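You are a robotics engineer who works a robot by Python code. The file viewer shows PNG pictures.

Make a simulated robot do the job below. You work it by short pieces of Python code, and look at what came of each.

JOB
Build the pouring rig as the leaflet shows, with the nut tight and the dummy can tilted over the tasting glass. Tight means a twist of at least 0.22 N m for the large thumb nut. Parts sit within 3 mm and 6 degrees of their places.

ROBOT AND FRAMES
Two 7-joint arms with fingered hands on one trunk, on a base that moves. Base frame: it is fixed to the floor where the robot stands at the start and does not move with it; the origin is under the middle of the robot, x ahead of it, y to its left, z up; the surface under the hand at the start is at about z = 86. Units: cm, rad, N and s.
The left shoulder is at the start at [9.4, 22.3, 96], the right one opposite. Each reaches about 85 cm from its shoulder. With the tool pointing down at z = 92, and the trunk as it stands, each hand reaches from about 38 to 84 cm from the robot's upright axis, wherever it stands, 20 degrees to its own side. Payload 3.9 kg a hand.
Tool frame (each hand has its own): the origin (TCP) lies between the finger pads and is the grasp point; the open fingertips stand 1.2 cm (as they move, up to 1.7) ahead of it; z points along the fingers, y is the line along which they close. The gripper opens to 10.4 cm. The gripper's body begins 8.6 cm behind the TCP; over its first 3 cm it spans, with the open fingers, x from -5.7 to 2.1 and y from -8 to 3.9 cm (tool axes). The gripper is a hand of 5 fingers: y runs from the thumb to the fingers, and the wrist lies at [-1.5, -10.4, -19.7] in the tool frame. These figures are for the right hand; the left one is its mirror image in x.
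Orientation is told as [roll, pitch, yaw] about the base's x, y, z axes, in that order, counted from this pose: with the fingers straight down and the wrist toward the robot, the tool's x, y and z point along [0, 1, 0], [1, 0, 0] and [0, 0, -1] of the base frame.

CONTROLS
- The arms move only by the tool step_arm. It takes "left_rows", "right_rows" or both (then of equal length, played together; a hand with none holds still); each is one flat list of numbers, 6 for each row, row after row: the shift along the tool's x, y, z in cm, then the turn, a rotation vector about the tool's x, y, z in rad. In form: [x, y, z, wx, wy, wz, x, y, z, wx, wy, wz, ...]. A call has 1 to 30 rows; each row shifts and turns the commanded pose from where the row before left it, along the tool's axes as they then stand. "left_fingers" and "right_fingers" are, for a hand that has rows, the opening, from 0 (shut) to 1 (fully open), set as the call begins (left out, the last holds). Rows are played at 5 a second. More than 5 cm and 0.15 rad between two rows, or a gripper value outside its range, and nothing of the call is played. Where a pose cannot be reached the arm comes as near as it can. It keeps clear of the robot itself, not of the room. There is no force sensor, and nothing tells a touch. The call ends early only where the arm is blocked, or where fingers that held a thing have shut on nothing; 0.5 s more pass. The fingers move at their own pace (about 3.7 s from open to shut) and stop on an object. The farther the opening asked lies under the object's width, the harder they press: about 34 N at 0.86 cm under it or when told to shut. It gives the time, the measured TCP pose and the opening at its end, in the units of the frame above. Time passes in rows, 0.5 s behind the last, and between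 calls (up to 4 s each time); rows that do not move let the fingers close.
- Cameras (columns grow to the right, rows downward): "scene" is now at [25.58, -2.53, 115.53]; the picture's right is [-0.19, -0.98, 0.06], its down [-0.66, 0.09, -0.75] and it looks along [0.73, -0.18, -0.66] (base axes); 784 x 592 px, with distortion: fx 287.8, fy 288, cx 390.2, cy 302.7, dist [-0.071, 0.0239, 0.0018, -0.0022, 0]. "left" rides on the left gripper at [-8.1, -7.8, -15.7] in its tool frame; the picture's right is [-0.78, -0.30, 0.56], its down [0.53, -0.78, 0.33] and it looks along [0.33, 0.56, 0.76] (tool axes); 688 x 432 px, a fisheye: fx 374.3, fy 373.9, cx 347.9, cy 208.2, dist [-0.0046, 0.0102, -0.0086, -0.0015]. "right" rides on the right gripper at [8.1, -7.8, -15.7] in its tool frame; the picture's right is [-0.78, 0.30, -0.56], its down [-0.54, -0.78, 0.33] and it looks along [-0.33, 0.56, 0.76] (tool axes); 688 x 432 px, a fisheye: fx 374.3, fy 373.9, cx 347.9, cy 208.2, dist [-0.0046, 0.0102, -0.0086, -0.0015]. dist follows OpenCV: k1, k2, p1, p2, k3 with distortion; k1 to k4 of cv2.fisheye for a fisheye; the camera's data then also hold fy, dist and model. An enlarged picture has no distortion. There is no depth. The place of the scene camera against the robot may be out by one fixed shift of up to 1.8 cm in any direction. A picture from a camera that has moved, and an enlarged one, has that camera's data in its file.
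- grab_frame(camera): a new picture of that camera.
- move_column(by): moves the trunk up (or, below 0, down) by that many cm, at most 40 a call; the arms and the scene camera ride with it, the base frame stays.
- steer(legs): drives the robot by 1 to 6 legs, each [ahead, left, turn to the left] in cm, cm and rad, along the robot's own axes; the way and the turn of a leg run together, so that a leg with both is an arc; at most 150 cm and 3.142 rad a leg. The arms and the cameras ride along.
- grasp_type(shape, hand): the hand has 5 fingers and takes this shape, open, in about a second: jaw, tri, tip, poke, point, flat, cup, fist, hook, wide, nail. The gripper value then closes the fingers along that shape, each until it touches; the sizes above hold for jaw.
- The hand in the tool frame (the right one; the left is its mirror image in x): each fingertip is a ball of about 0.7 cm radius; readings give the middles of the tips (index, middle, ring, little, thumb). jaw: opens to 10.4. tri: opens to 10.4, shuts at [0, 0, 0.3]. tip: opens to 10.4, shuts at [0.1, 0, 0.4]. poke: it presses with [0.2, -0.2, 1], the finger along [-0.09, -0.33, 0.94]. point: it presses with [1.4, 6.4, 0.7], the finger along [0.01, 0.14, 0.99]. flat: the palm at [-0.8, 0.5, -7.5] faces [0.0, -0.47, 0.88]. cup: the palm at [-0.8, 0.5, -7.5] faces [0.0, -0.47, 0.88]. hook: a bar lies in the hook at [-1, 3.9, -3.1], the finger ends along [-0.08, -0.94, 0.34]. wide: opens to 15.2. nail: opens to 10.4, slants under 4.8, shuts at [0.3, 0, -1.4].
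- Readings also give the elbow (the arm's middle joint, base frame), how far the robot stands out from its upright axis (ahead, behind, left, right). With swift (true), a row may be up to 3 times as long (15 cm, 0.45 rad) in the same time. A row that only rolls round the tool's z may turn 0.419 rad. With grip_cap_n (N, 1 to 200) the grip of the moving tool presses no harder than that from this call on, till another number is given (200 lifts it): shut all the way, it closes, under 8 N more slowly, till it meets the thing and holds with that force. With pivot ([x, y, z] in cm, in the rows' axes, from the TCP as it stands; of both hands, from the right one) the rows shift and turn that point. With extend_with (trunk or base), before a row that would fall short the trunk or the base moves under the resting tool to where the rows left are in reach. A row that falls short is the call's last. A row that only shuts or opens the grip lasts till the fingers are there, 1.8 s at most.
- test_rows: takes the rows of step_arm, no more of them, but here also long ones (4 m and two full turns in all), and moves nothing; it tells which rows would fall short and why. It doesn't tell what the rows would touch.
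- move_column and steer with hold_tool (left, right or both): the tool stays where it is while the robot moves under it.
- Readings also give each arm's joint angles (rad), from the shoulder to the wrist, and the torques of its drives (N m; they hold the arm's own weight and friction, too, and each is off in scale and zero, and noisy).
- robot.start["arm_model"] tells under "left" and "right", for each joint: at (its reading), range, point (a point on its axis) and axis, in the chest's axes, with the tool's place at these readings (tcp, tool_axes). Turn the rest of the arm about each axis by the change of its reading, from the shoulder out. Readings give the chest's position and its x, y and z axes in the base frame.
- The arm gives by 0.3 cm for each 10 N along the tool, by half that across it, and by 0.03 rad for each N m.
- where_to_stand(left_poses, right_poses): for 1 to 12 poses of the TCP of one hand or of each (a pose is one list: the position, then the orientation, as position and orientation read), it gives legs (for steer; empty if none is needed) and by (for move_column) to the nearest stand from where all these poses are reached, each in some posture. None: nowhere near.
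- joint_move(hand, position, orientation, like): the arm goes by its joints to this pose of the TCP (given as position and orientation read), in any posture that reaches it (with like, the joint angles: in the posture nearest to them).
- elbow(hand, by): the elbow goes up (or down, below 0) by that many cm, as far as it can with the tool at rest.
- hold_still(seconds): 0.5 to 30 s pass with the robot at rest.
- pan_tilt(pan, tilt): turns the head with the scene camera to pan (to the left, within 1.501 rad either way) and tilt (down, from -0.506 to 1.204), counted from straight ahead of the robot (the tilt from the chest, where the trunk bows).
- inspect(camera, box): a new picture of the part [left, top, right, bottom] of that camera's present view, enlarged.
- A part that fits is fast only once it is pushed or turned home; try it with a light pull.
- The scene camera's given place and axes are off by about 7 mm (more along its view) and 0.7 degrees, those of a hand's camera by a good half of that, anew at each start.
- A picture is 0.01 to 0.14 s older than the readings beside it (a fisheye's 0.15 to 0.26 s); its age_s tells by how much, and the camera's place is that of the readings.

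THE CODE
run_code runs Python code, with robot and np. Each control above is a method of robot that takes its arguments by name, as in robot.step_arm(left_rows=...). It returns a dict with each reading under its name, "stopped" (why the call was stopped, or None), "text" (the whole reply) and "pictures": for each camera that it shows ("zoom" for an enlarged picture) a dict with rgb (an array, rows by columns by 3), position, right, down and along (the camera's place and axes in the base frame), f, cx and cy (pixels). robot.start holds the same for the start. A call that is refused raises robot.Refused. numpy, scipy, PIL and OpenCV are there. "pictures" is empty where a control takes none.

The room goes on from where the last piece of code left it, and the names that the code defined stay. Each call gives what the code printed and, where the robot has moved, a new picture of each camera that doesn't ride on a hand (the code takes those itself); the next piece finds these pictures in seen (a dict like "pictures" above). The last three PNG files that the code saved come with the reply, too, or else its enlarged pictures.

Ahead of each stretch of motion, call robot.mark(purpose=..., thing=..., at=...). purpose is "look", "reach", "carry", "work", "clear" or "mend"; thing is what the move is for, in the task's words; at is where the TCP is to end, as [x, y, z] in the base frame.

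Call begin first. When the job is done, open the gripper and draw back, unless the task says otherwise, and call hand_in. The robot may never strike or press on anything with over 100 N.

Request:
begin()

```text
The code runs in /workdir/runs/start0.
t: 0.0
left_position: [57.22, 4.57, 114.57]
left_orientation: [0.002, 0.001, 0.0]
left_grip_width: 10.35
left_shape: jaw
left_fingertips: [[-0.68, 5.75, 0.4], [1.08, 5.92, 0.34], [2.84, 6.08, 0.02], [4.35, 5.74, -1.85], [0.06, -5.92, 0.26]]
left_joint angles: [2.503, 0.206, -1.237, 1.101, -1.738, 1.855, -2.272]
left_joint torques: [13.42, 1.13, 3.96, -1.1, -0.71, -0.44, 0.22]
left_elbow: [35.44, 27.47, 115.76]
right_position: [37.49, -33.65, 115.85]
right_orientation: [0.0, 0.001, 0.001]
right_grip_width: 10.37
right_shape: jaw
right_fingertips: [[0.49, 5.77, 0.33], [-1.14, 5.85, 0.38], [-2.8, 5.95, -0.06], [-4.35, 5.65, -1.91], [0.02, -5.86, 0.29]]
right_joint angles: [0.52, 2.234, 0.658, 1.676, -0.965, 1.621, -2.667]
right_joint torques: [3.31, 8.09, 2.82, -2.52, -0.31, -0.53, 0.13]
right_elbow: [6.27, -47.46, 117.11]
trunk travel left (down, up): [-9.9, 29.2]
robot x, y, heading: [0.03, -0.24, -0.001]
stands out: [64.8, 44.6, 34.8, 55.4]
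chest position: [5.79, -0.11, 97.11]
chest axes: [[0.9542, 0.0004, -0.2992], [0.0, 1.0, 0.0014], [0.2992, -0.0013, 0.9542]]
head pan, tilt: [-0.204, 0.428]
at 0 s; pictures: scene
```

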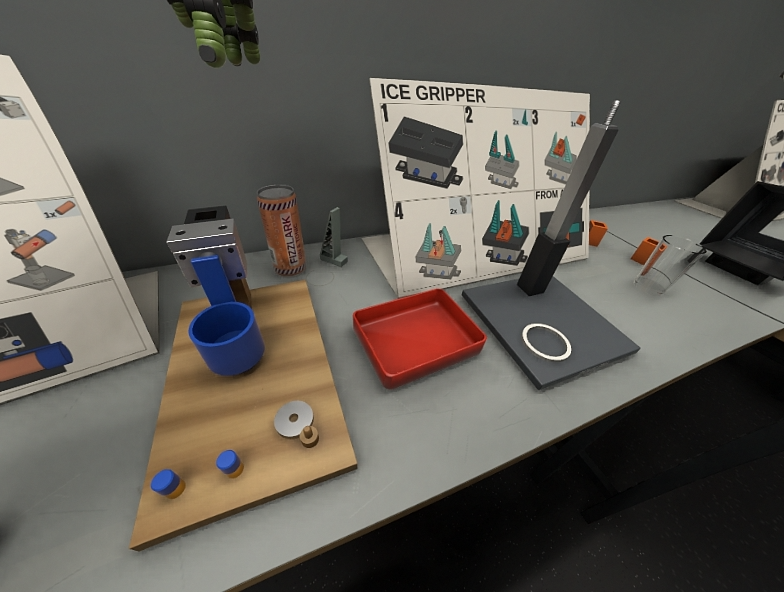

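```python
import numpy as np, json
from PIL import Image
print(robot.start.keys())
print(robot.start['arm_model'])
p=robot.start['pictures']['scene']
print({k:v for k,v in p.items() if k!='rgb'})
P0=p
def save(p,name):
    Image.fromarray(np.asarray(p['rgb']).astype(np.uint8)).save(name)
r=robot.inspect(camera='scene',box=[130,180,400,400]); Z1=r['pictures']['zoom']; save(Z1,'z1.png')
print({k:v for k,v in Z1.items() if k!='rgb'}, Z1['rgb'].shape)
r=robot.inspect(camera='scene',box=[130,370,370,550]); Z2=r['pictures']['zoom']; save(Z2,'z2.png')
r=robot.inspect(camera='scene',box=[440,80,740,400]); Z3=r['pictures']['zoom']; save(Z3,'z3.png')
robot.mark(purpose='look',thing='leaflet',at=[57.22,4.57,114.57])
r=robot.pan_tilt(pan=0.65,tilt=0.35)
print(r['text'])
```

```text
dict_keys(['stopped', 'text', 't', 'left_position', 'left_orientation', 'left_grip_width', 'left_shape', 'left_fingertips', 'left_joint angles', 'left_joint torques', 'left_elbow', 'right_position', 'right_orientation', 'right_grip_width', 'right_shape', 'right_fingertips', 'right_joint angles', 'right_joint torques', 'right_elbow', 'trunk travel left (down, up)', 'robot x, y, heading', 'stands out', 'chest position', 'chest axes', 'head pan, tilt', 'pictures', 'arm_model'])
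{'left': {'at': [2.50298, 0.20612, -1.23761, 1.10183, -1.7387, 1.85598, -2.27259], 'range': [[-1.15192, 2.96706], [-0.40143, 2.56563], [-2.56563, 2.56563], [0.03491, 2.51327], [-2.86234, 2.86234], [-2.00713, 2.00713], [-3.00197, 3.00197]], 'point': [[3.81, 15.49, 0.0], [3.81, 22.44, -0.01], [9.53, 24.46, 7.72], [22.58, 27.32, 26.47], [25.02, 21.44, 34.03], [27.71, 6.4, 47.78], [32.19, 6.39, 44.58]], 'axis': [[-0.0004, -1.0, 0.0013], [-0.804, 0.0011, 0.5946], [-0.5821, -0.2055, -0.7867], [0.7995, -0.3211, -0.5076], [-0.1308, 0.7317, -0.6689], [0.4443, 0.6464, 0.6202], [-0.8137, 0.0015, 0.5813]], 'slides': [False, False, False, False, False, False, False], 'tcp': [43.59, 4.86, 32.1], 'tool_axes': [[0.0006, 1.0, -0.0017], [0.954, 0.0, 0.2999], [0.2999, -0.0018, -0.954]]}, 'right': {'at': [0.52011, 2.23402, 0.65764, 1.67534, -0.96464, 1.62106, -2.66721], 'range': [[-1.15192, 2.96706], [-0.40143, 2.56563], [-2.56563, 2.56563], [0.03491, 2.51327], [-2.86234, 2.86234], [-2.00713, 2.00713], [-3.00197, 3.00197]], 'point': [[3.8, -15.22, 0.04], [3.79, -22.17, 0.05], [0.77, -29.91, 5.31], [-5.38, -47.2, 19.19], [-1.3, -44.27, 27.7], [8.49, -34.86, 43.15], [12.96, -34.86, 39.95]], 'axis': [[-0.0004, -1.0, 0.0013], [-0.8669, -0.0003, -0.4986], [-0.3073, -0.7872, 0.5348], [-0.8406, 0.488, 0.2352], [0.4758, 0.4573, 0.7514], [-0.2659, 0.889, -0.3727], [0.8134, -0.0005, -0.5817]], 'slides': [False, False, False, False, False, False, False], 'tcp': [24.36, -33.38, 27.45], 'tool_axes': [[-0.0003, 1.0, -0.0013], [0.9541, 0.0006, 0.2996], [0.2996, -0.0012, -0.9541]]}}
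{'position': array([ 25.58,  -2.53, 115.53]), 'right': array([-0.1943, -0.9791,  0.0596]), 'down': array([-0.6594,  0.0854, -0.747 ]), 'along': array([ 0.7263, -0.1844, -0.6622]), 'f': 287.8, 'cx': 390.2, 'cy': 302.7, 'fy': 288.0, 'dist': array([-0.071 ,  0.0239,  0.0018, -0.0022,  0.    ]), 'model': 'radial', 'age_s': 0.056}
{'position': array([ 25.58,  -2.53, 115.53]), 'right': array([-0.1943, -0.9791,  0.0596]), 'down': array([-0.6594,  0.0854, -0.747 ]), 'along': array([ 0.7263, -0.1844, -0.6622]), 'f': 739.5, 'cx': 728.6, 'cy': 331.8, 'age_s': 0.056} (591, 784, 3)
t: 1.6
left_position: [57.27, 4.57, 114.56]
left_orientation: [0.002, 0.001, 0.0]
left_grip_width: 10.35
left_shape: jaw
left_fingertips: [[-0.68, 5.75, 0.4], [1.08, 5.92, 0.34], [2.84, 6.08, 0.02], [4.35, 5.74, -1.85], [0.06, -5.92, 0.26]]
left_joint angles: [2.503, 0.204, -1.239, 1.098, -1.738, 1.855, -2.274]
left_joint torques: [13.56, 0.77, 3.88, -1.17, -0.71, -0.45, 0.2]
left_elbow: [35.25, 26.83, 115.58]
right_position: [37.53, -33.65, 115.81]
right_orientation: [0.002, 0.001, 0.001]
right_grip_width: 10.37
right_shape: jaw
right_fingertips: [[0.49, 5.77, 0.33], [-1.14, 5.85, 0.38], [-2.8, 5.95, -0.06], [-4.35, 5.65, -1.91], [0.02, -5.86, 0.29]]
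right_joint angles: [0.518, 2.234, 0.658, 1.676, -0.965, 1.62, -2.667]
right_joint torques: [3.25, 7.98, 2.81, -2.46, -0.3, -0.49, 0.13]
right_elbow: [6.27, -47.46, 117.11]
trunk travel left (down, up): [-9.9, 29.2]
robot x, y, heading: [0.03, -0.24, -0.001]
stands out: [64.9, 44.6, 34.7, 55.4]
chest position: [5.79, -0.1, 97.11]
chest axes: [[0.9542, 0.0004, -0.2992], [0.0, 1.0, 0.0014], [0.2992, -0.0013, 0.9542]]
head pan, tilt: [0.649, 0.349]
at 2 s; pictures: scene, z1.png, z2.png, z3.png
```

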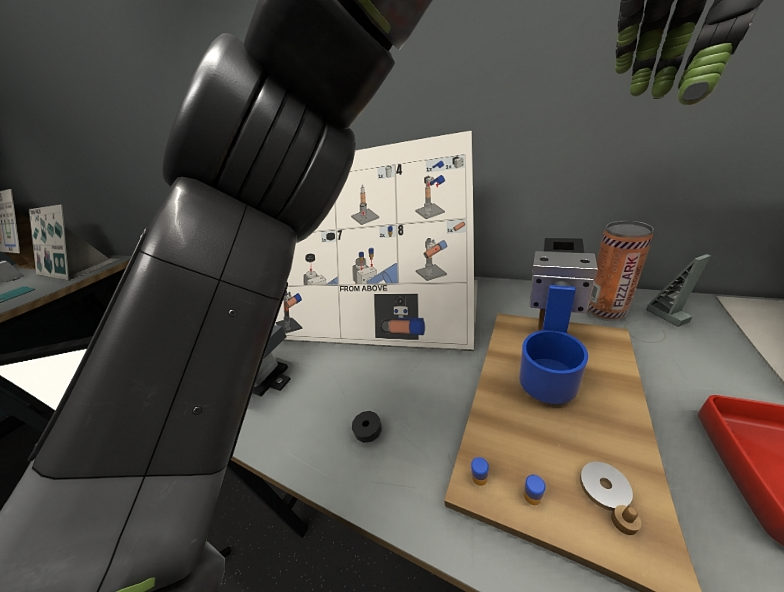

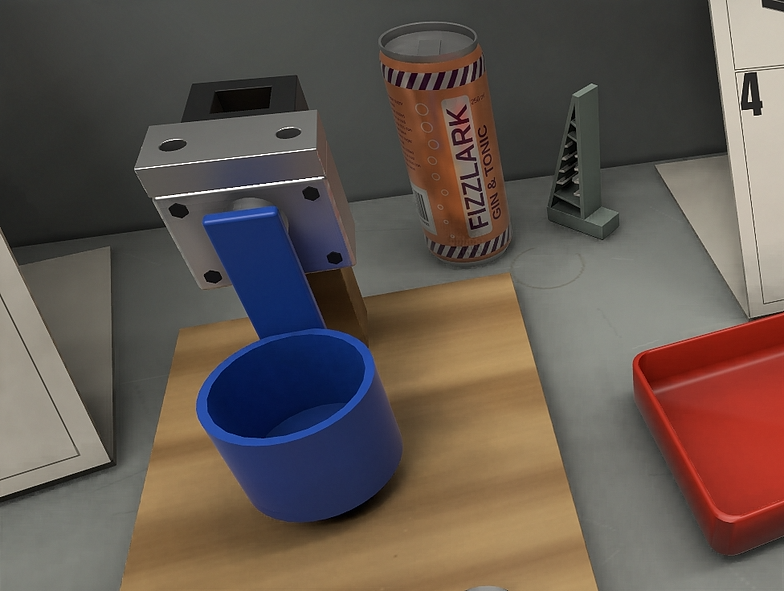

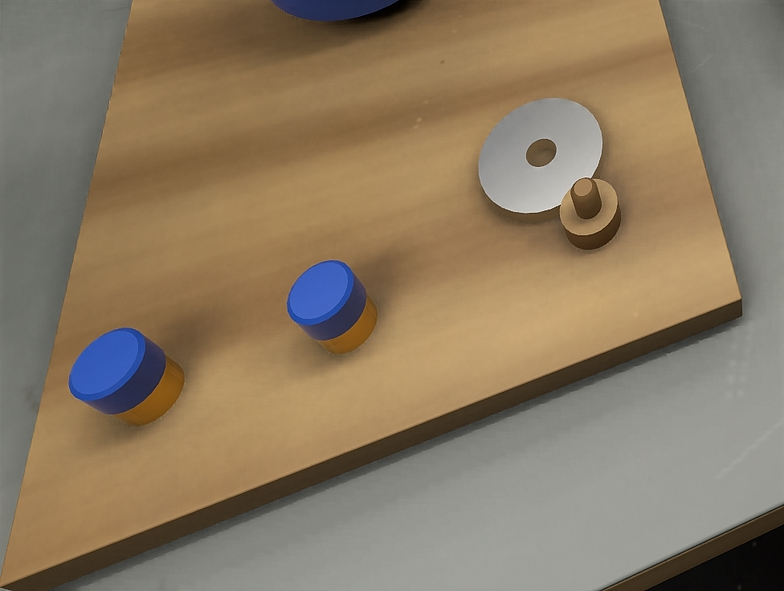

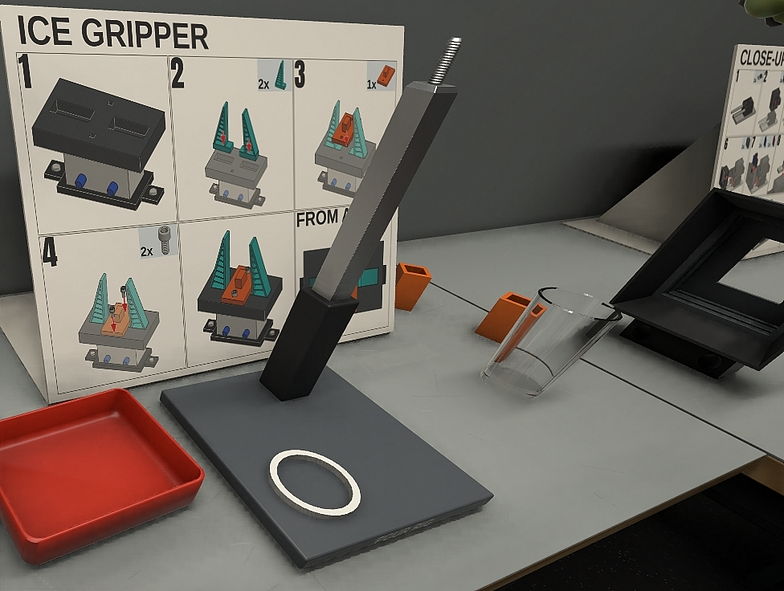

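```python
P1=seen['scene']
r=robot.inspect(camera='scene',box=[280,125,490,355]); save(r['pictures']['zoom'],'z1.png')
r=robot.grab_frame(camera='left'); L0=r['pictures']['left']; save(L0,'z2.png')
r=robot.grab_frame(camera='right'); R0=r['pictures']['right']; save(R0,'z3.png')
print({k:v for k,v in L0.items() if k!='rgb'})
print({k:v for k,v in R0.items() if k!='rgb'})
```

```text
{'position': array([ 49.65,  -3.76, 130.4 ]), 'right': array([-0.2985, -0.7752, -0.5568]), 'down': array([-0.7774,  0.5359, -0.3293]), 'along': array([ 0.5537,  0.3346, -0.7626]), 'f': 374.3, 'cx': 347.9, 'cy': 208.2, 'fy': 373.9, 'dist': array([-0.0046,  0.0102, -0.0086, -0.0015]), 'model': 'fisheye', 'age_s': 0.198}
{'position': array([ 29.76, -25.71, 131.51]), 'right': array([ 0.2979, -0.7775,  0.5537]), 'down': array([-0.7776, -0.5342, -0.3317]), 'along': array([ 0.5537, -0.3318, -0.7637]), 'f': 374.3, 'cx': 347.9, 'cy': 208.2, 'fy': 373.9, 'dist': array([-0.0046,  0.0102, -0.0086, -0.0015]), 'model': 'fisheye', 'age_s': 0.172}
at 2 s; pictures: z1.png, z2.png, z3.png
```

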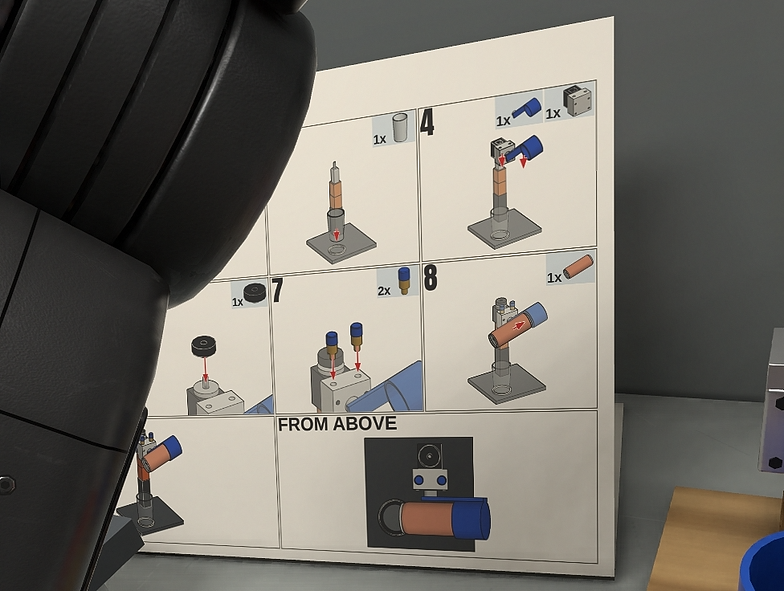

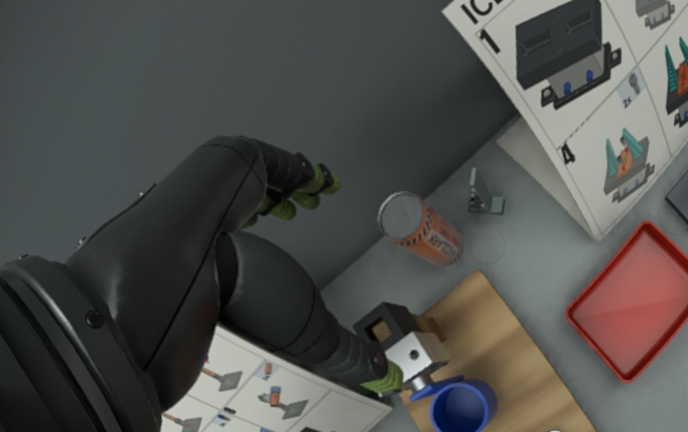

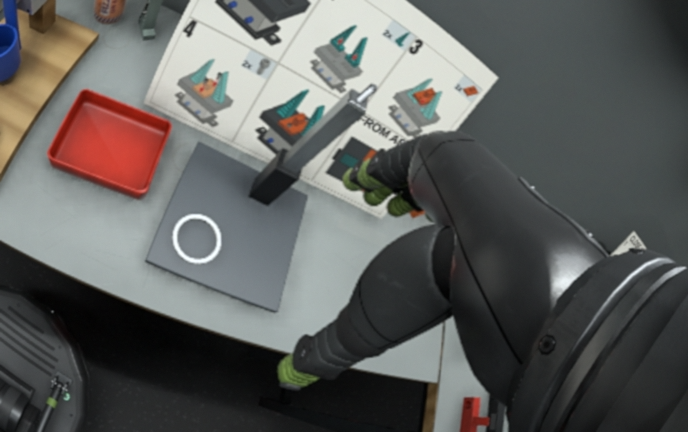

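```python
r=robot.inspect(camera='scene',box=[385,150,475,222]); save(r['pictures']['zoom'],'z1.png')
r=robot.inspect(camera='scene',box=[385,215,475,287]); save(r['pictures']['zoom'],'z2.png')
r=robot.inspect(camera='scene',box=[355,280,445,348]); save(r['pictures']['zoom'],'z3.png')
```

```text
at 2 s; pictures: z1.png, z2.png, z3.png
```

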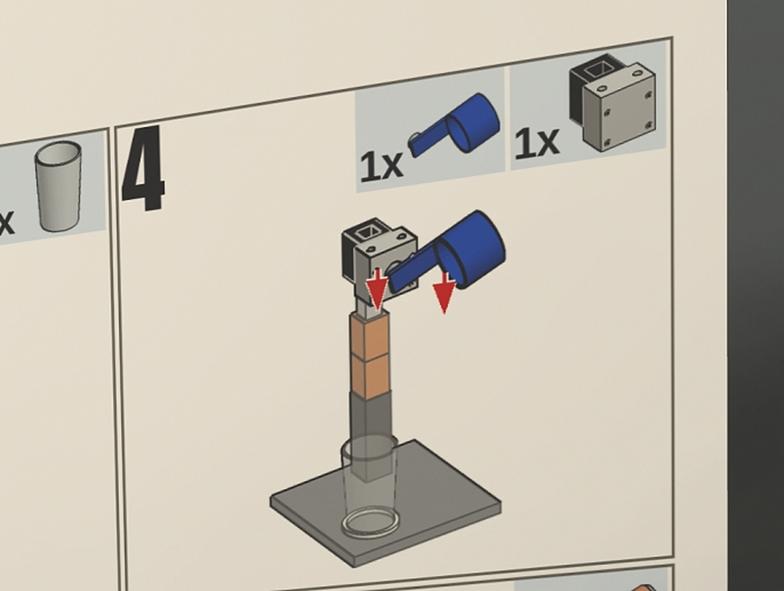

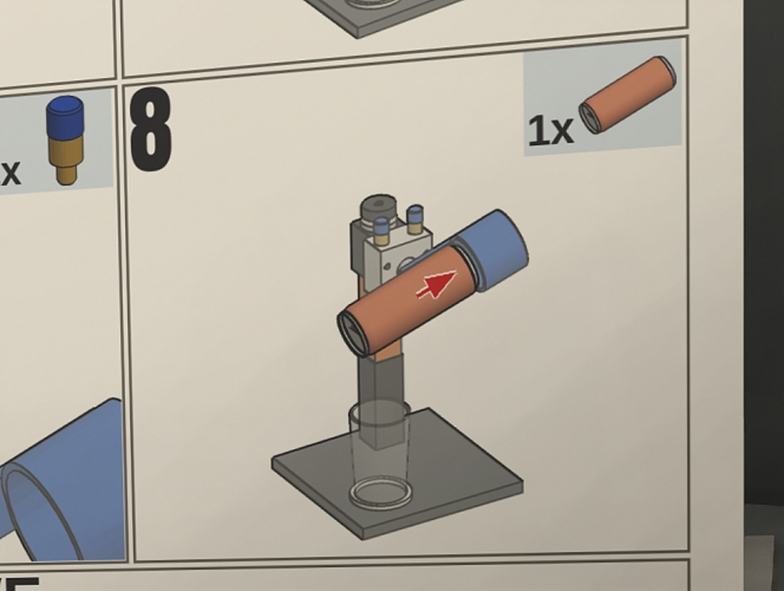

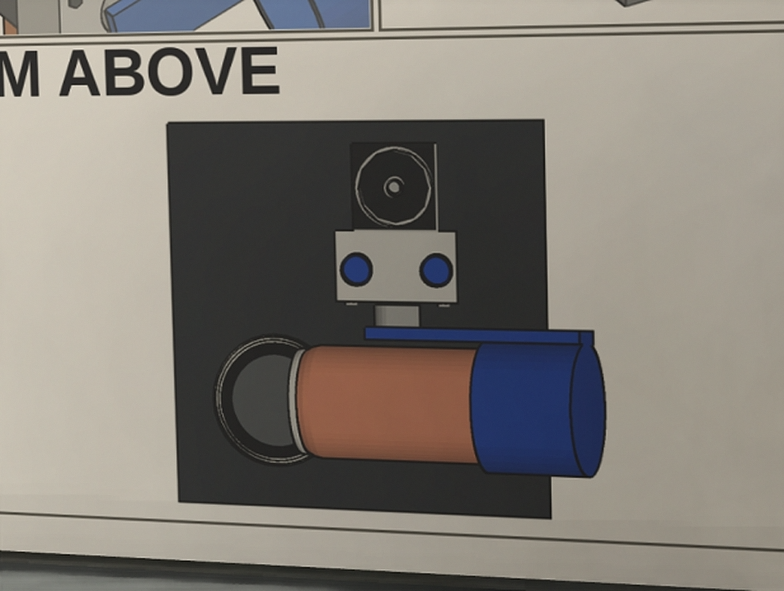

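```python
import cv2
from scipy.spatial.transform import Rotation as Rot
from scipy.optimize import least_squares
np.set_printoptions(precision=3,suppress=True,linewidth=150)
def camR(p):
    M=np.array([p['right'],p['down'],p['along']],float)
    u,s,vt=np.linalg.svd(M); return u@vt
def K(p): return np.array([[p['f'],0,p['cx']],[0,p.get('fy',p['f']),p['cy']],[0,0,1.]])
def ray(p,uv):
    pts=np.array(uv,float).reshape(-1,1,2)
    if p.get('model')=='fisheye': n=cv2.fisheye.undistortPoints(pts,K(p),np.array(p['dist'],float))
    elif 'dist' in p: n=cv2.undistortPointsIter(pts,K(p),np.array(p['dist'],float),None,None,(3,100,1e-9))
    else: n=cv2.undistortPoints(pts,K(p),None)
    n=n.reshape(-1,2); d=np.c_[n,np.ones(len(n))]@camR(p)
    d/=np.linalg.norm(d,axis=1)[:,None]
    return d[0] if np.ndim(uv)==1 else d
def onz(p,uv,z):
    d=ray(p,uv); o=np.array(p['position'],float)
    return o+d*((z-o[2])/d[...,2])[...,None]
def proj(p,X):
    X=np.array(X,float); one=X.ndim==1
    c=(X.reshape(-1,3)-p['position'])@camR(p).T
    if p.get('model')=='fisheye': uv,_=cv2.fisheye.projectPoints(c.reshape(-1,1,3),np.zeros(3),np.zeros(3),K(p),np.array(p['dist'],float))
    else: uv,_=cv2.projectPoints(c.reshape(-1,1,3),np.zeros(3),np.zeros(3),K(p),np.array(p.get('dist',np.zeros(5)),float))
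    uv=uv.reshape(-1,2); return uv[0] if one else uv
def tri(obs):
    A=np.zeros((3,3));b=np.zeros(3)
    for p,uv in obs:
        d=ray(p,uv);M=np.eye(3)-np.outer(d,d);A+=M;b+=M@np.array(p['position'])
    X=np.linalg.solve(A,b)
    return X,[np.round(proj(p,X)-uv,1) for p,uv in obs]
try:
  for n,uv,z in [('plate FL',(541,388),87),('plate FR',(640,349),87),('plate BL',(463,291),87),('ring',(547,342),87),('post',(534,290),87),('glass',(653,284),86),('sp1',(595,242),86),('sp2',(641,259),86),('can',(290,270),86),('washer',(293,418),87),('fit1',(171,490),87),('fit2',(232,471),87),('boardFL',(131,547),87),('boardFR',(357,464),87),('boardBR',(306,281),87)]:
    print(n,onz(P0,uv,z))
  print('nut',onz(P1,(367,424),87.5))
except Exception as e: print(e)
robot.mark(purpose='look',thing='leaflet',at=[57.22,4.57,114.57])
r=robot.elbow(hand='left',by=9)
print(r['text'])
```

```text
plate FL [ 39.634 -25.365  87.   ]
plate FR [ 42.67  -43.955  87.   ]
plate BL [ 58.157 -22.766  87.   ]
ring [ 46.064 -30.531  87.   ]
post [ 56.939 -35.351  87.   ]
glass [ 56.87  -63.125  86.   ]
sp1 [ 72.945 -63.001  86.   ]
sp2 [ 65.231 -68.998  86.   ]
can [68.588  4.843 86.   ]
washer [40.776  2.836 87.   ]
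fit1 [35.759 12.732 87.   ]
fit2 [36.503  7.972 87.   ]
boardFL [32.31  14.236 87.   ]
boardFR [35.299 -3.087 87.   ]
boardBR [63.748  1.907 87.   ]
nut [35.148 25.233 87.5  ]
t: 3.3
left_position: [57.27, 4.62, 114.51]
left_orientation: [0.002, 0.003, 0.0]
left_grip_width: 10.35
left_shape: jaw
left_fingertips: [[-0.68, 5.75, 0.4], [1.08, 5.92, 0.34], [2.84, 6.08, 0.02], [4.35, 5.74, -1.85], [0.06, -5.92, 0.26]]
left_joint angles: [2.951, 0.157, -2.121, 1.1, -0.965, 1.386, -2.377]
left_joint torques: [11.26, 1.31, 2.53, -4.79, -0.63, -0.52, 0.16]
left_elbow: [25.86, 25.54, 124.47]
right_position: [37.5, -33.7, 115.77]
right_orientation: [0.002, 0.003, 0.001]
right_grip_width: 10.37
right_shape: jaw
right_fingertips: [[0.49, 5.77, 0.33], [-1.14, 5.85, 0.38], [-2.8, 5.95, -0.06], [-4.35, 5.65, -1.91], [0.02, -5.86, 0.29]]
right_joint angles: [0.518, 2.234, 0.656, 1.676, -0.963, 1.621, -2.667]
right_joint torques: [3.41, 8.54, 3.1, -2.71, -0.25, -0.42, 0.09]
right_elbow: [6.63, -47.41, 117.1]
trunk travel left (down, up): [-9.9, 29.2]
robot x, y, heading: [0.03, -0.24, -0.001]
stands out: [64.9, 44.7, 33.6, 55.4]
chest position: [5.77, -0.11, 97.1]
chest axes: [[0.9542, 0.0005, -0.2992], [0.0, 1.0, 0.0014], [0.2992, -0.0014, 0.9542]]
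head pan, tilt: [0.649, 0.349]
at 3 s; pictures: scene
```

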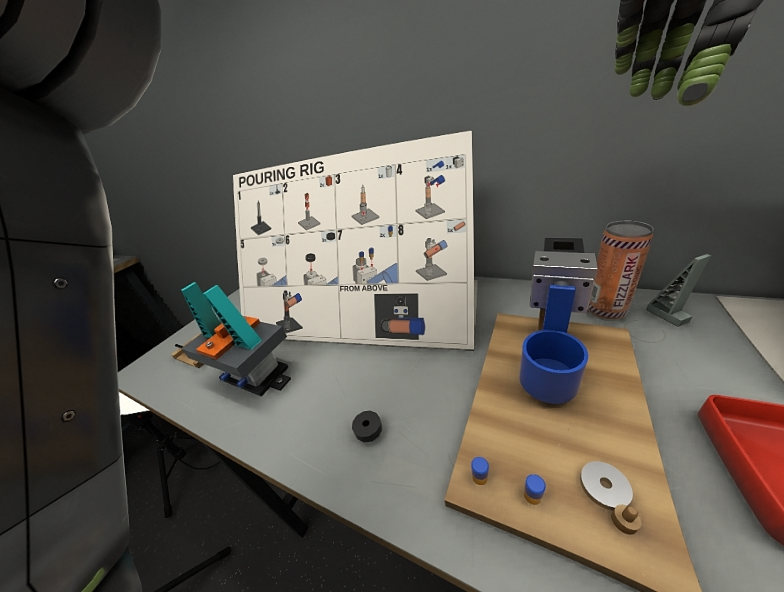

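```python
P2=seen['scene']
r=robot.inspect(camera='scene',box=[232,165,342,243]); save(r['pictures']['zoom'],'z1.png')
r=robot.inspect(camera='scene',box=[235,215,405,300]); save(r['pictures']['zoom'],'z2.png')
r=robot.inspect(camera='scene',box=[245,278,335,345]); save(r['pictures']['zoom'],'z3.png')
```

```text
at 3 s; pictures: z1.png, z2.png, z3.png
```

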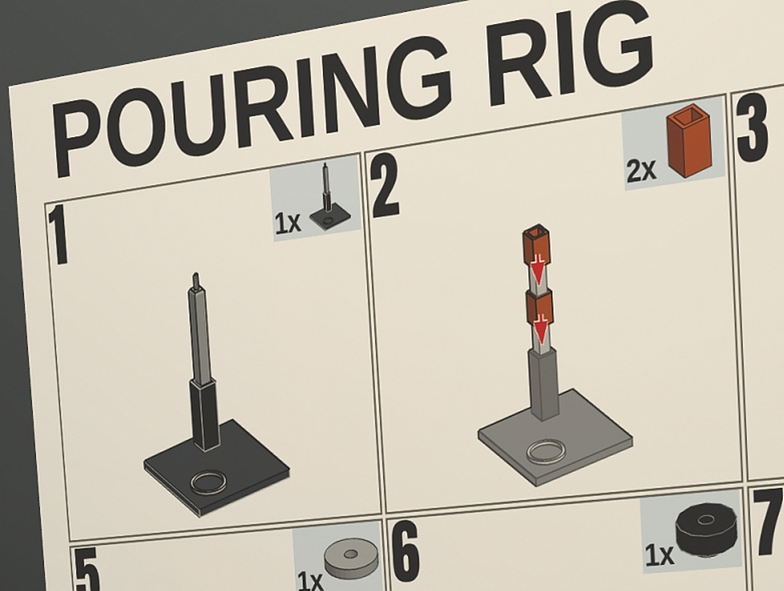

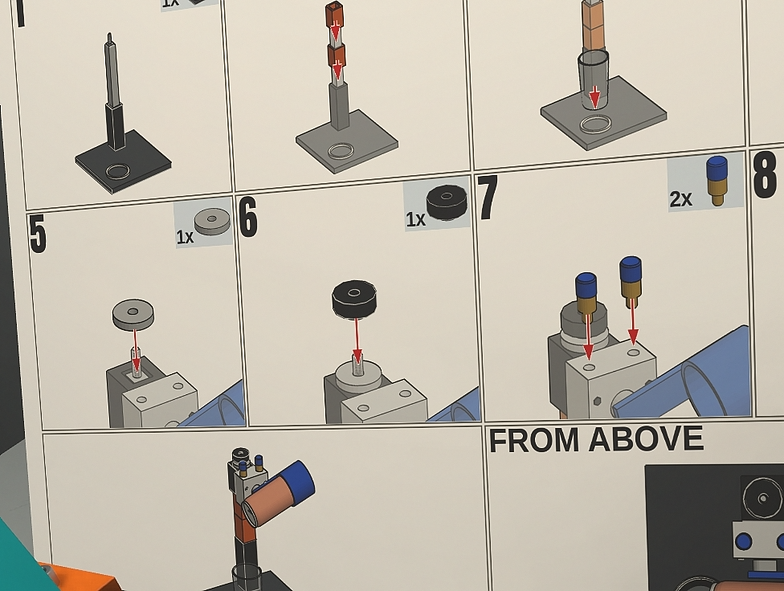

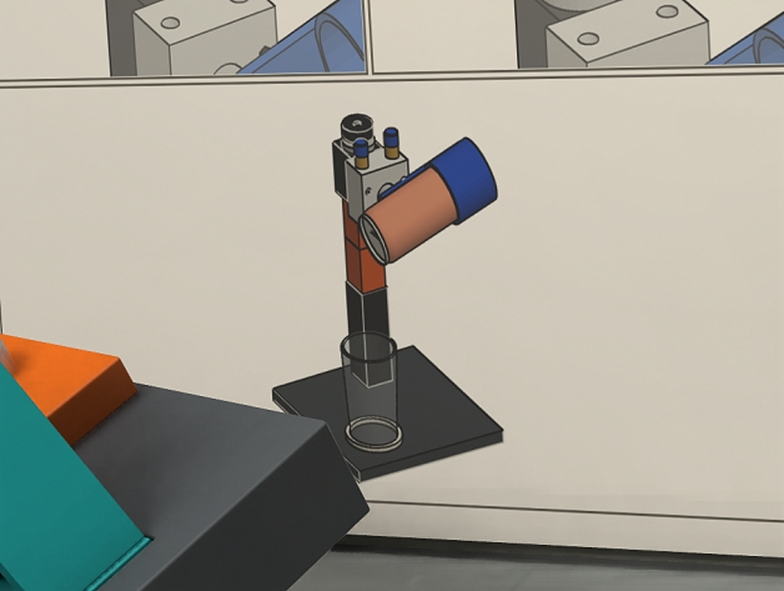

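```python
def zoom(box,name='z1.png',cam='scene'):
    r=robot.inspect(camera=cam,box=[int(round(b)) for b in box]); z=r['pictures']['zoom']; save(z,name); return z
A_head=zoom([490,215,680,415],'z1.png')
A_fit=zoom([455,430,655,560],'z2.png')
A_nut=zoom([327,396,407,456],'z3.png')
for z in (A_head,A_fit,A_nut): print({k:v for k,v in z.items() if k!='rgb'},z['rgb'].shape)
```

```text
{'position': array([ 23.93,   6.95, 116.99]), 'right': array([ 0.577, -0.796, -0.182]), 'down': array([-0.541, -0.206, -0.815]), 'along': array([ 0.611,  0.569, -0.55 ]), 'f': 803.7, 'cx': -179.4, 'cy': 261.4, 'age_s': 0.051} (591, 784, 3)
{'position': array([ 23.93,   6.95, 116.99]), 'right': array([ 0.577, -0.796, -0.182]), 'down': array([-0.541, -0.206, -0.815]), 'along': array([ 0.611,  0.569, -0.55 ]), 'f': 1049.2, 'cx': -240.7, 'cy': -432.5, 'age_s': 0.051} (591, 784, 3)
{'position': array([ 23.93,   6.95, 116.99]), 'right': array([ 0.577, -0.796, -0.182]), 'down': array([-0.541, -0.206, -0.815]), 'along': array([ 0.611,  0.569, -0.55 ]), 'f': 2738.9, 'cx': 615.1, 'cy': -892.8, 'age_s': 0.051} (591, 784, 3)
at 3 s; pictures: z1.png, z2.png, z3.png
```

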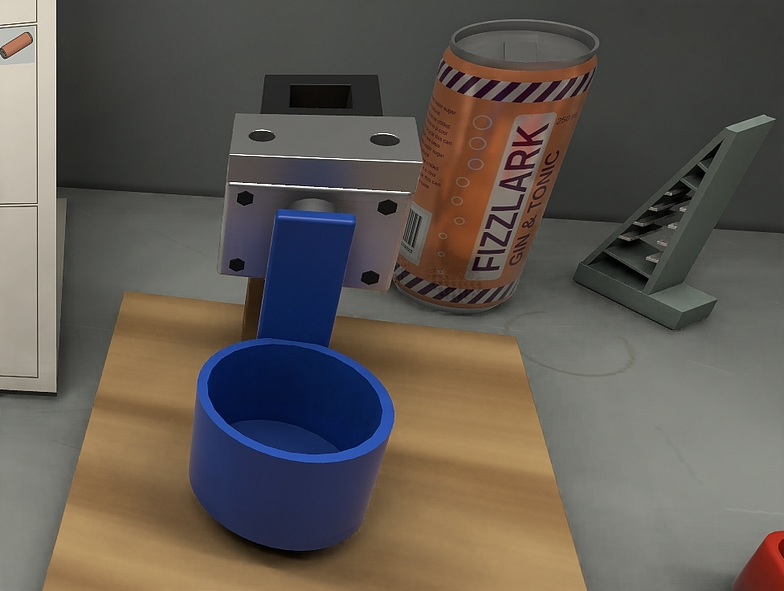

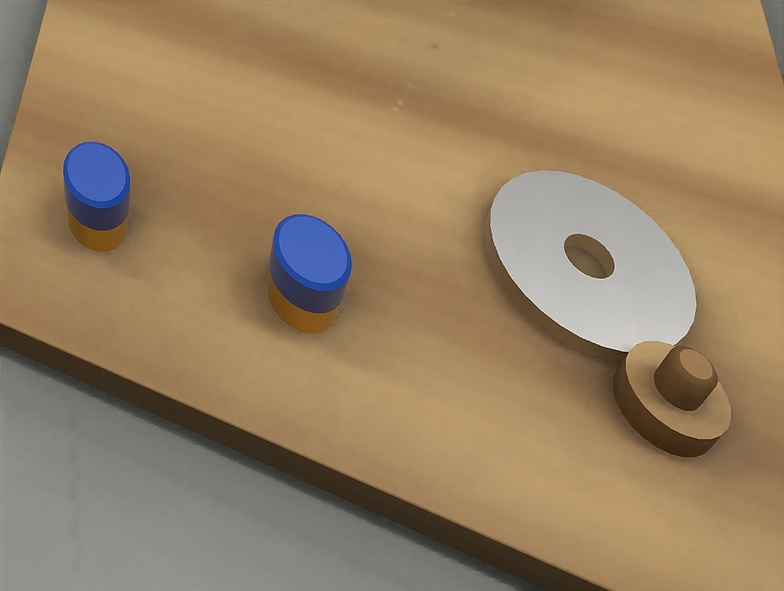

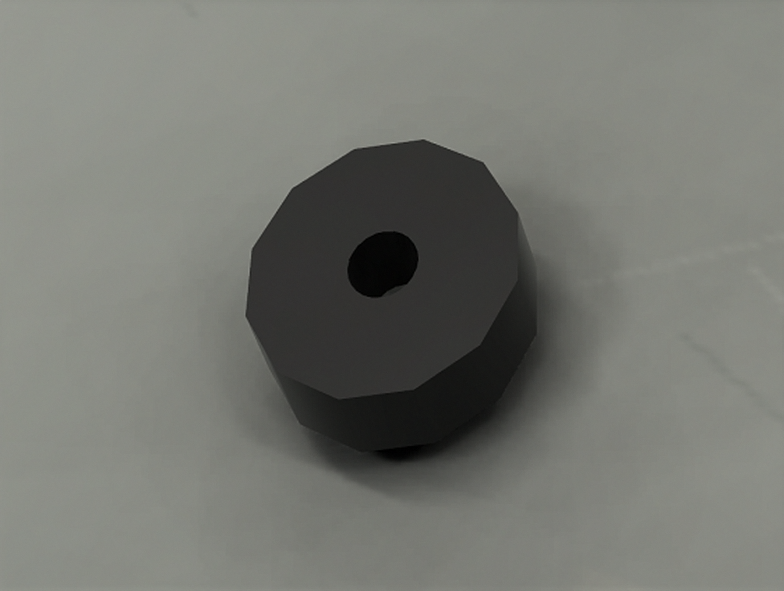

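```python
robot.mark(purpose='look',thing='spacers, post and tasting glass',at=[37.5,-33.7,115.8])
r=robot.pan_tilt(pan=-0.85,tilt=0.33)
P3=r['pictures']['scene']
print({k:v for k,v in P3.items() if k!='rgb'})
print(proj(P3,[[57,-35,87],[57,-35,118],[57,-63,86],[73,-63,86],[65,-69,86]]))
```

```text
Traceback (most recent call last):
  File "code7", line 4, in <module>
    P3=r['pictures']['scene']
       ~~~~~~~~~~~~~^^^^^^^^^
KeyError: 'scene'
at 5 s; pictures: scene
```

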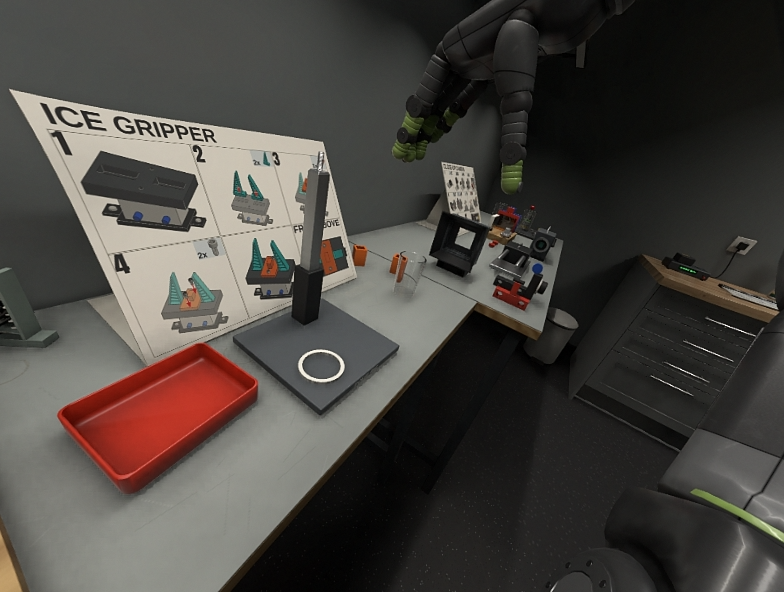

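```python
P3=seen['scene']
print({k:v for k,v in P3.items() if k!='rgb'})
B_sp=zoom([335,225,445,308],'z1.png')
B_top=zoom([270,140,370,215],'z2.png')
B_plate=zoom([220,255,420,420],'z3.png')
for z in (B_sp,B_top,B_plate): print({k:v for k,v in z.items() if k!='rgb'},z['rgb'].shape)
```

```text
{'position': array([ 22.49,  -9.03, 117.65]), 'right': array([-0.716, -0.661,  0.223]), 'down': array([-0.488,  0.245, -0.838]), 'along': array([ 0.499, -0.709, -0.498]), 'f': 287.8, 'cx': 390.2, 'cy': 302.7, 'fy': 288.0, 'dist': array([-0.071,  0.024,  0.002, -0.002,  0.   ]), 'model': 'radial', 'age_s': 0.056}
{'position': array([ 22.49,  -9.03, 117.65]), 'right': array([-0.716, -0.661,  0.223]), 'down': array([-0.488,  0.245, -0.838]), 'along': array([ 0.499, -0.709, -0.498]), 'f': 2031.2, 'cx': 392.2, 'cy': 553.8, 'age_s': 0.056} (591, 784, 3)
{'position': array([ 22.49,  -9.03, 117.65]), 'right': array([-0.716, -0.661,  0.223]), 'down': array([-0.488,  0.245, -0.838]), 'along': array([ 0.499, -0.709, -0.498]), 'f': 2134.3, 'cx': 926.0, 'cy': 1246.3, 'age_s': 0.056} (591, 784, 3)
{'position': array([ 22.49,  -9.03, 117.65]), 'right': array([-0.716, -0.661,  0.223]), 'down': array([-0.488,  0.245, -0.838]), 'along': array([ 0.499, -0.709, -0.498]), 'f': 1006.1, 'cx': 644.3, 'cy': 170.9, 'age_s': 0.056} (591, 784, 3)
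at 5 s; pictures: z1.png, z2.png, z3.png
```

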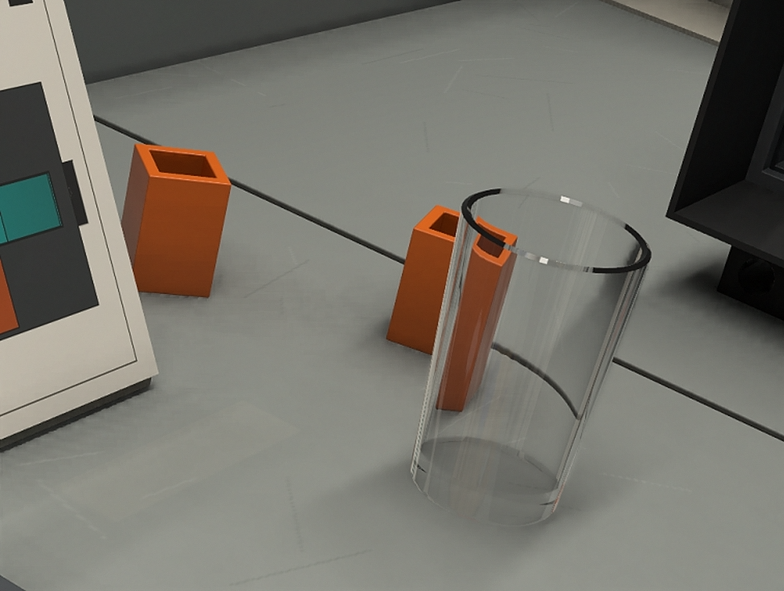

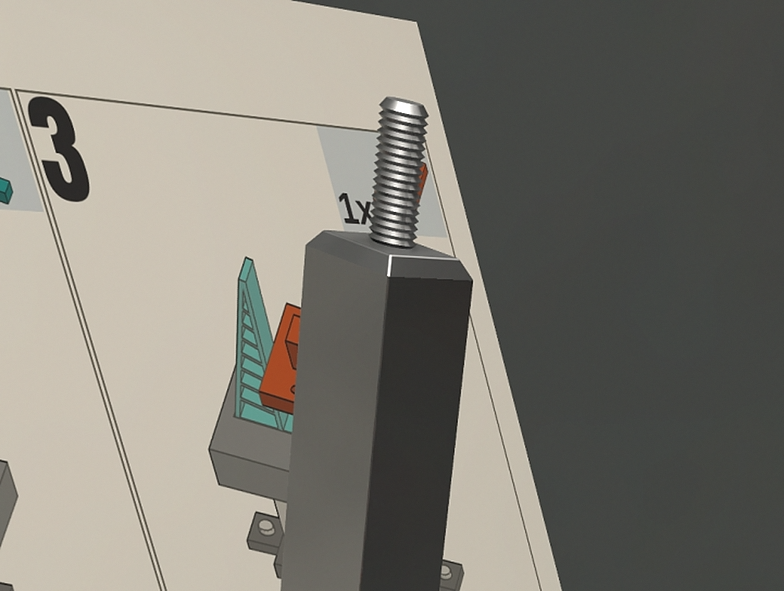

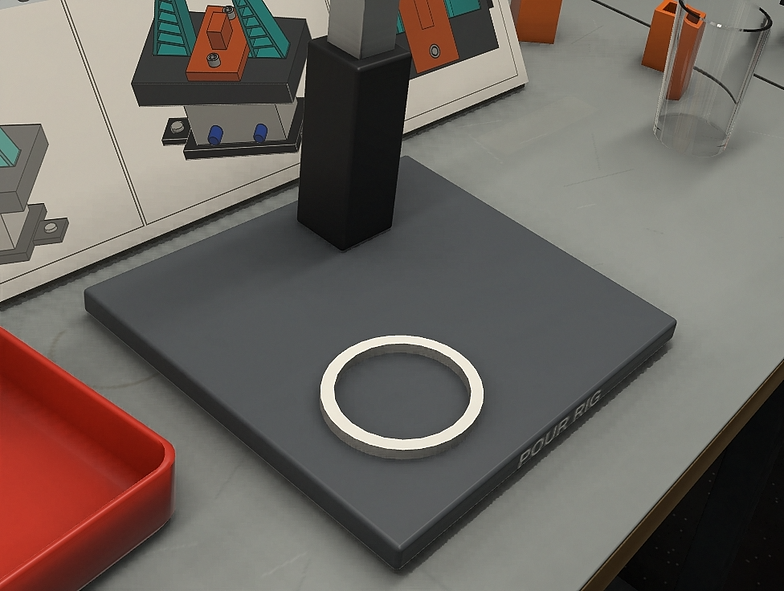

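```python
C_top=zoom([310,65,410,140],'z1.png','right')
C_plate=zoom([120,130,340,320],'z2.png','right')
C_head=zoom([335,285,525,428],'z3.png','left')
for z in (C_top,C_plate,C_head): print({k:v for k,v in z.items() if k!='rgb'},z['rgb'].shape)
```

```text
{'position': array([ 29.76, -25.57, 131.44]), 'right': array([ 0.298, -0.777,  0.554]), 'down': array([-0.777, -0.534, -0.332]), 'along': array([ 0.554, -0.332, -0.763]), 'f': 2428.9, 'cx': 259.2, 'cy': 1062.2, 'age_s': 0.165} (688, 688, 3)
{'position': array([ 29.76, -25.57, 131.44]), 'right': array([ 0.298, -0.777,  0.554]), 'down': array([-0.777, -0.534, -0.332]), 'along': array([ 0.554, -0.332, -0.763]), 'f': 978.3, 'cx': 708.4, 'cy': 289.2, 'age_s': 0.165} (688, 688, 3)
{'position': array([ 49.62,  -3.71, 130.22]), 'right': array([-0.297, -0.775, -0.558]), 'down': array([-0.777,  0.536, -0.33 ]), 'along': array([ 0.555,  0.335, -0.762]), 'f': 1092.1, 'cx': 42.8, 'cy': -170.7, 'age_s': 0.191} (688, 688, 3)
at 5 s; pictures: z1.png, z2.png, z3.png
```

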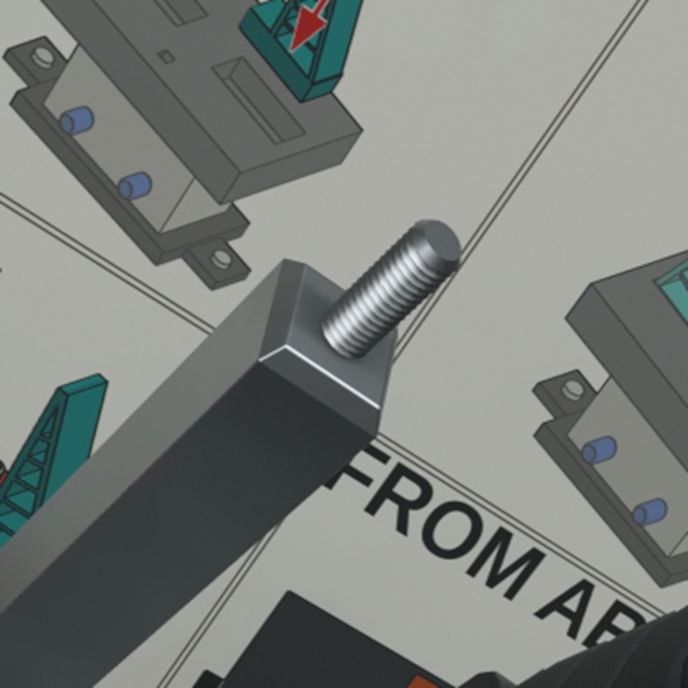

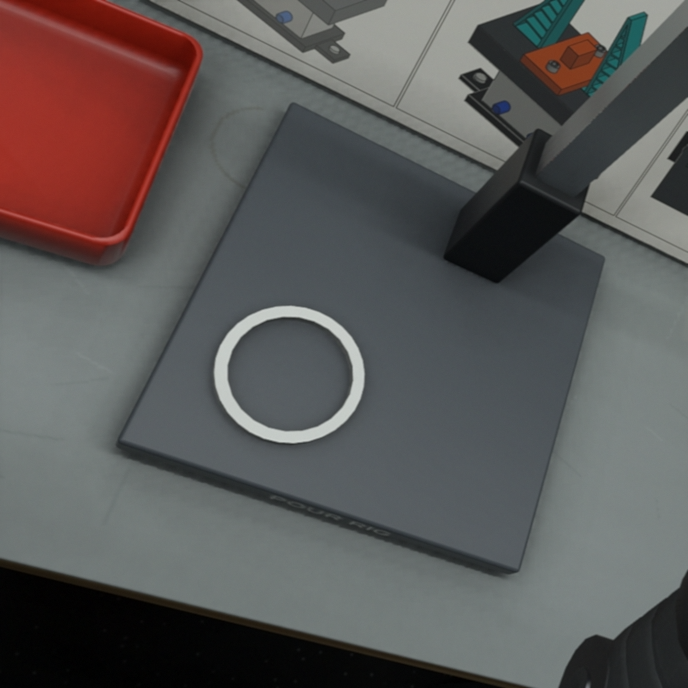

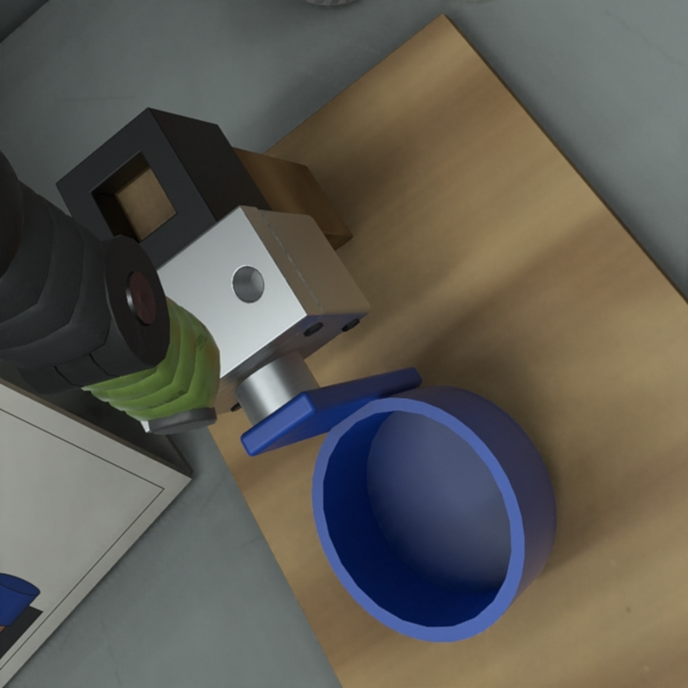

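```python
OBS=[]
def add(p,cam,d,s=1.0):
    for k,uv in d.items(): OBS.append((p,cam,k,np.array(uv,float),s))
add(Z3,'scene',dict(plFL=(304,555),plFR=(493,494),plBL=(161,393),stud=(456,39),ring=(315,481)))
add(B_plate,'scene',dict(plBL=(84,291),plFL=(400,549),plFR=(677,321),plBR=(407,156),ring=(402,390),slFL=(343,250),slFR=(391,228)))
add(C_plate,'right',dict(plBL=(293,103),plBR=(605,258),plFR=(520,569),plFL=(118,441),ring=(290,373),slFL=(445,257),slFR=(498,282)))
add(B_top,'scene',dict(stud=(404,100),ptFL=(390,255),ptFR=(459,260),ptBL=(324,231),pcFL=(388,276),pcFR=(472,281),pcBL=(306,245)))
add(C_top,'right',dict(stud=(438,241),ptFL=(286,346),ptFR=(380,408),ptBL=(305,264),pcFL=(260,360),pcFR=(376,437),pcBL=(285,259)))
add(Z1,'scene',dict(hFL=(135,168),hFR=(317,149),hBL=(149,126),hBR=(317,110),holeL=(173,145),holeR=(288,133),bBL=(192,84),bBR=(297,75),qBL=(213,92),qBR=(272,87),boardBR=(511,273),boardBL=(180,328)))
add(A_head,'scene',dict(hFL=(229,155),hFR=(422,162),hBL=(234,113),hBR=(416,118),holeL=(262,135),holeR=(384,139),bBL=(265,74),bBR=(377,75),qBL=(290,85),qBR=(351,85),boardBR=(516,336),boardBL=(124,293)))
add(C_head,'left',dict(bBR=(149,108),bBL=(57,184),qBR=(141,151),qBL=(91,192),hBR=(243,207),hFR=(306,315),holeR=(248,284),boardBR=(443,15)))
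add(Z2,'scene',dict(fit1=(104,363),fit2=(320,289),washer=(541,152),peg=(583,186)))
add(A_fit,'scene',dict(fit1=(96,173),fit2=(311,250),washer=(589,256),peg=(695,364)))
CAL={c:np.zeros(6) for c in ('scene','left','right')}; CAL['shift']=np.zeros(3)
def fix(p,cam,cal=None):
    cal=cal or CAL
    e=cal[cam]; R=camR(p); q=dict(p)
    q['position']=np.array(p['position'],float)+e[:3]@R+(cal['shift'] if cam=='scene' else 0)
    R2=Rot.from_rotvec(e[3:]).as_matrix().T@R
    q['right'],q['down'],q['along']=R2
    return q
def BA(extra=None,verbose=True):
    global CAL,PT
    names=sorted({o[2] for o in OBS if sum(1 for q in OBS if q[2]==o[2])>1})
    ob=[o for o in OBS if o[2] in names]
    X0=np.array([tri([(fix(o[0],o[1]),o[3]) for o in ob if o[2]==n])[0] for n in names])
    cams=['scene','left','right']
    # views: distinct camera poses get a small own error
    key=lambda o:(o[1],)+tuple(np.round(o[0]['position'],2))
    views=sorted({key(o) for o in ob})
    vi=np.array([views.index(key(o)) for o in ob]); ci=np.array([cams.index(o[1]) for o in ob]); ni=np.array([names.index(o[2]) for o in ob])
    Rs=np.array([camR(o[0]) for o in ob]); Ts=np.array([o[0]['position'] for o in ob],float)
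    dc=np.array([camR(o[0])@ray(o[0],o[3]) for o in ob]); sg=np.array([np.hypot(o[4]*1.2/o[0]['f'],0.0004) for o in ob])
    nv=len(views)
    def res(x):
        E=x[:18].reshape(3,6); sh=x[18:21]; V=x[21:21+6*nv].reshape(-1,6); X=x[21+6*nv:].reshape(-1,3)
        e=E[ci]+V[vi]
        c=np.einsum('nij,nj->ni',Rs,X[ni]-Ts-sh*(ci==0)[:,None])-e[:,:3]
        c=Rot.from_rotvec(-e[:,3:]).apply(c); c/=np.linalg.norm(c,axis=1)[:,None]
        r=[((c-dc)/sg[:,None]).ravel(),(E/np.array([[.4,.4,.7,.008,.008,.008],[.25,.25,.4,.005,.005,.005],[.25,.25,.4,.005,.005,.005]])).ravel(),sh/0.3,(V/np.array([.04,.04,.04,.001,.001,.001])).ravel()]
        if extra: r.append(np.ravel(extra(dict(zip(names,X)))))
        return np.concatenate(r)
    x0=np.r_[CAL['scene'],CAL['left'],CAL['right'],CAL['shift'],np.zeros(6*nv),X0.ravel()]
    s=least_squares(res,x0,loss='soft_l1',f_scale=2.,x_scale='jac')
    x=s.x; CAL={c:x[6*i:6*i+6] for i,c in enumerate(cams)}; CAL['shift']=x[18:21]
    PT=dict(zip(names,x[21+6*nv:].reshape(-1,3)))
    sd=np.sqrt(np.diag(np.linalg.inv(s.jac.T@s.jac)))
    rr=np.linalg.norm(s.fun[:3*len(ob)].reshape(-1,3),axis=1)
    print('rms',np.sqrt((rr**2).mean()),'worst',[(ob[i][2],ob[i][1],round(rr[i],1)) for i in np.argsort(-rr)[:5]])
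    for i,c in enumerate(cams): print(c,CAL[c][:3],CAL[c][3:]*1000,'sd',sd[6*i:6*i+3],sd[6*i+3:6*i+6]*1000)
    print('shift',CAL['shift'])
    if verbose:
        for i,n in enumerate(names):
            if verbose is True or any(n.startswith(v) for v in verbose): print(n,PT[n],sd[21+6*nv+3*i:21+6*nv+3*i+3])
def ex1(X):
    r=[]
    for g in (['plFL','plFR','plBL','plBR','slFL','slFR'],['hFL','hFR','hBL','hBR','holeL','holeR'],['ptFL','ptFR','ptBL'],['boardBL','boardBR'],['fit1','fit2']):
        z=np.array([X[k][2] for k in g]); r+=list((z-z.mean())/0.05)
    return r
BA(ex1)
```

```text
rms 0.6297872110761662 worst [('plFL', 'scene', np.float64(2.6)), ('plBL', 'scene', np.float64(1.9)), ('plFL', 'right', np.float64(1.1)), ('boardBL', 'scene', np.float64(1.1)), ('boardBL', 'scene', np.float64(1.0))]
scene [-0.621  0.638  0.303] [ 0.086 -0.942  1.679] sd [0.099 0.344 0.23 ] [2.968 3.83  1.995]
left [-0.068  0.125 -0.279] [-1.57  -0.827 -0.697] sd [0.207 0.236 0.319] [4.796 4.189 4.595]
right [ 0.155  0.001 -0.244] [-4.462  3.106 -1.299] sd [0.247 0.207 0.286] [3.809 4.707 3.261]
shift [ 0.212  0.004 -0.391]
bBL [ 59.6    13.535 100.308] [0.412 0.368 0.464]
bBR [ 60.311   9.639 100.288] [0.416 0.328 0.465]
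boardBL [59.652 19.146 87.085] [0.465 0.438 0.62 ]
boardBR [62.653  2.4   87.088] [0.475 0.287 0.617]
fit1 [35.459 12.327 89.589] [0.242 0.33  0.595]
fit2 [36.273  7.902 89.569] [0.242 0.288 0.594]
hBL [ 55.593  13.79  100.375] [0.386 0.362 0.459]
hBR [ 56.458   7.993 100.392] [0.369 0.306 0.457]
hFL [ 52.269  13.135 100.367] [0.351 0.35  0.459]
hFR [ 53.307   7.486 100.355] [0.338 0.298 0.456]
holeL [ 53.962  12.45  100.379] [0.368 0.346 0.459]
holeR [ 54.595   8.71  100.381] [0.351 0.31  0.456]
pcBL [ 56.383 -31.161 110.375] [0.484 0.322 0.39 ]
pcFL [ 54.479 -31.455 110.373] [0.457 0.323 0.389]
pcFR [ 54.774 -33.372 110.356] [0.466 0.346 0.391]
peg [37.938  1.585 89.327] [0.256 0.243 0.608]
plBL [ 56.741 -21.119  87.454] [0.517 0.263 0.661]
plBR [ 59.377 -38.565  87.474] [0.577 0.46  0.661]
plFL [ 39.384 -23.791  87.501] [0.309 0.274 0.658]
plFR [ 42.059 -41.231  87.471] [0.358 0.48  0.659]
ptBL [ 56.219 -31.369 110.652] [0.482 0.324 0.387]
ptFL [ 54.691 -31.613 110.654] [0.46  0.325 0.387]
ptFR [ 54.926 -33.16  110.648] [0.467 0.343 0.387]
qBL [ 58.885  12.502 100.239] [0.402 0.356 0.464]
qBR [ 59.27   10.404 100.242] [0.404 0.334 0.464]
ring [ 44.813 -27.758  88.128] [0.368 0.316 0.651]
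slFL [ 54.013 -31.087  87.496] [0.492 0.36  0.661]
slFR [ 54.417 -33.992  87.484] [0.501 0.395 0.661]
stud [ 55.487 -32.199 112.857] [0.471 0.33  0.366]
washer [39.957  3.054 87.795] [0.276 0.255 0.629]
at 5 s; pictures: none, as the robot has not moved
```

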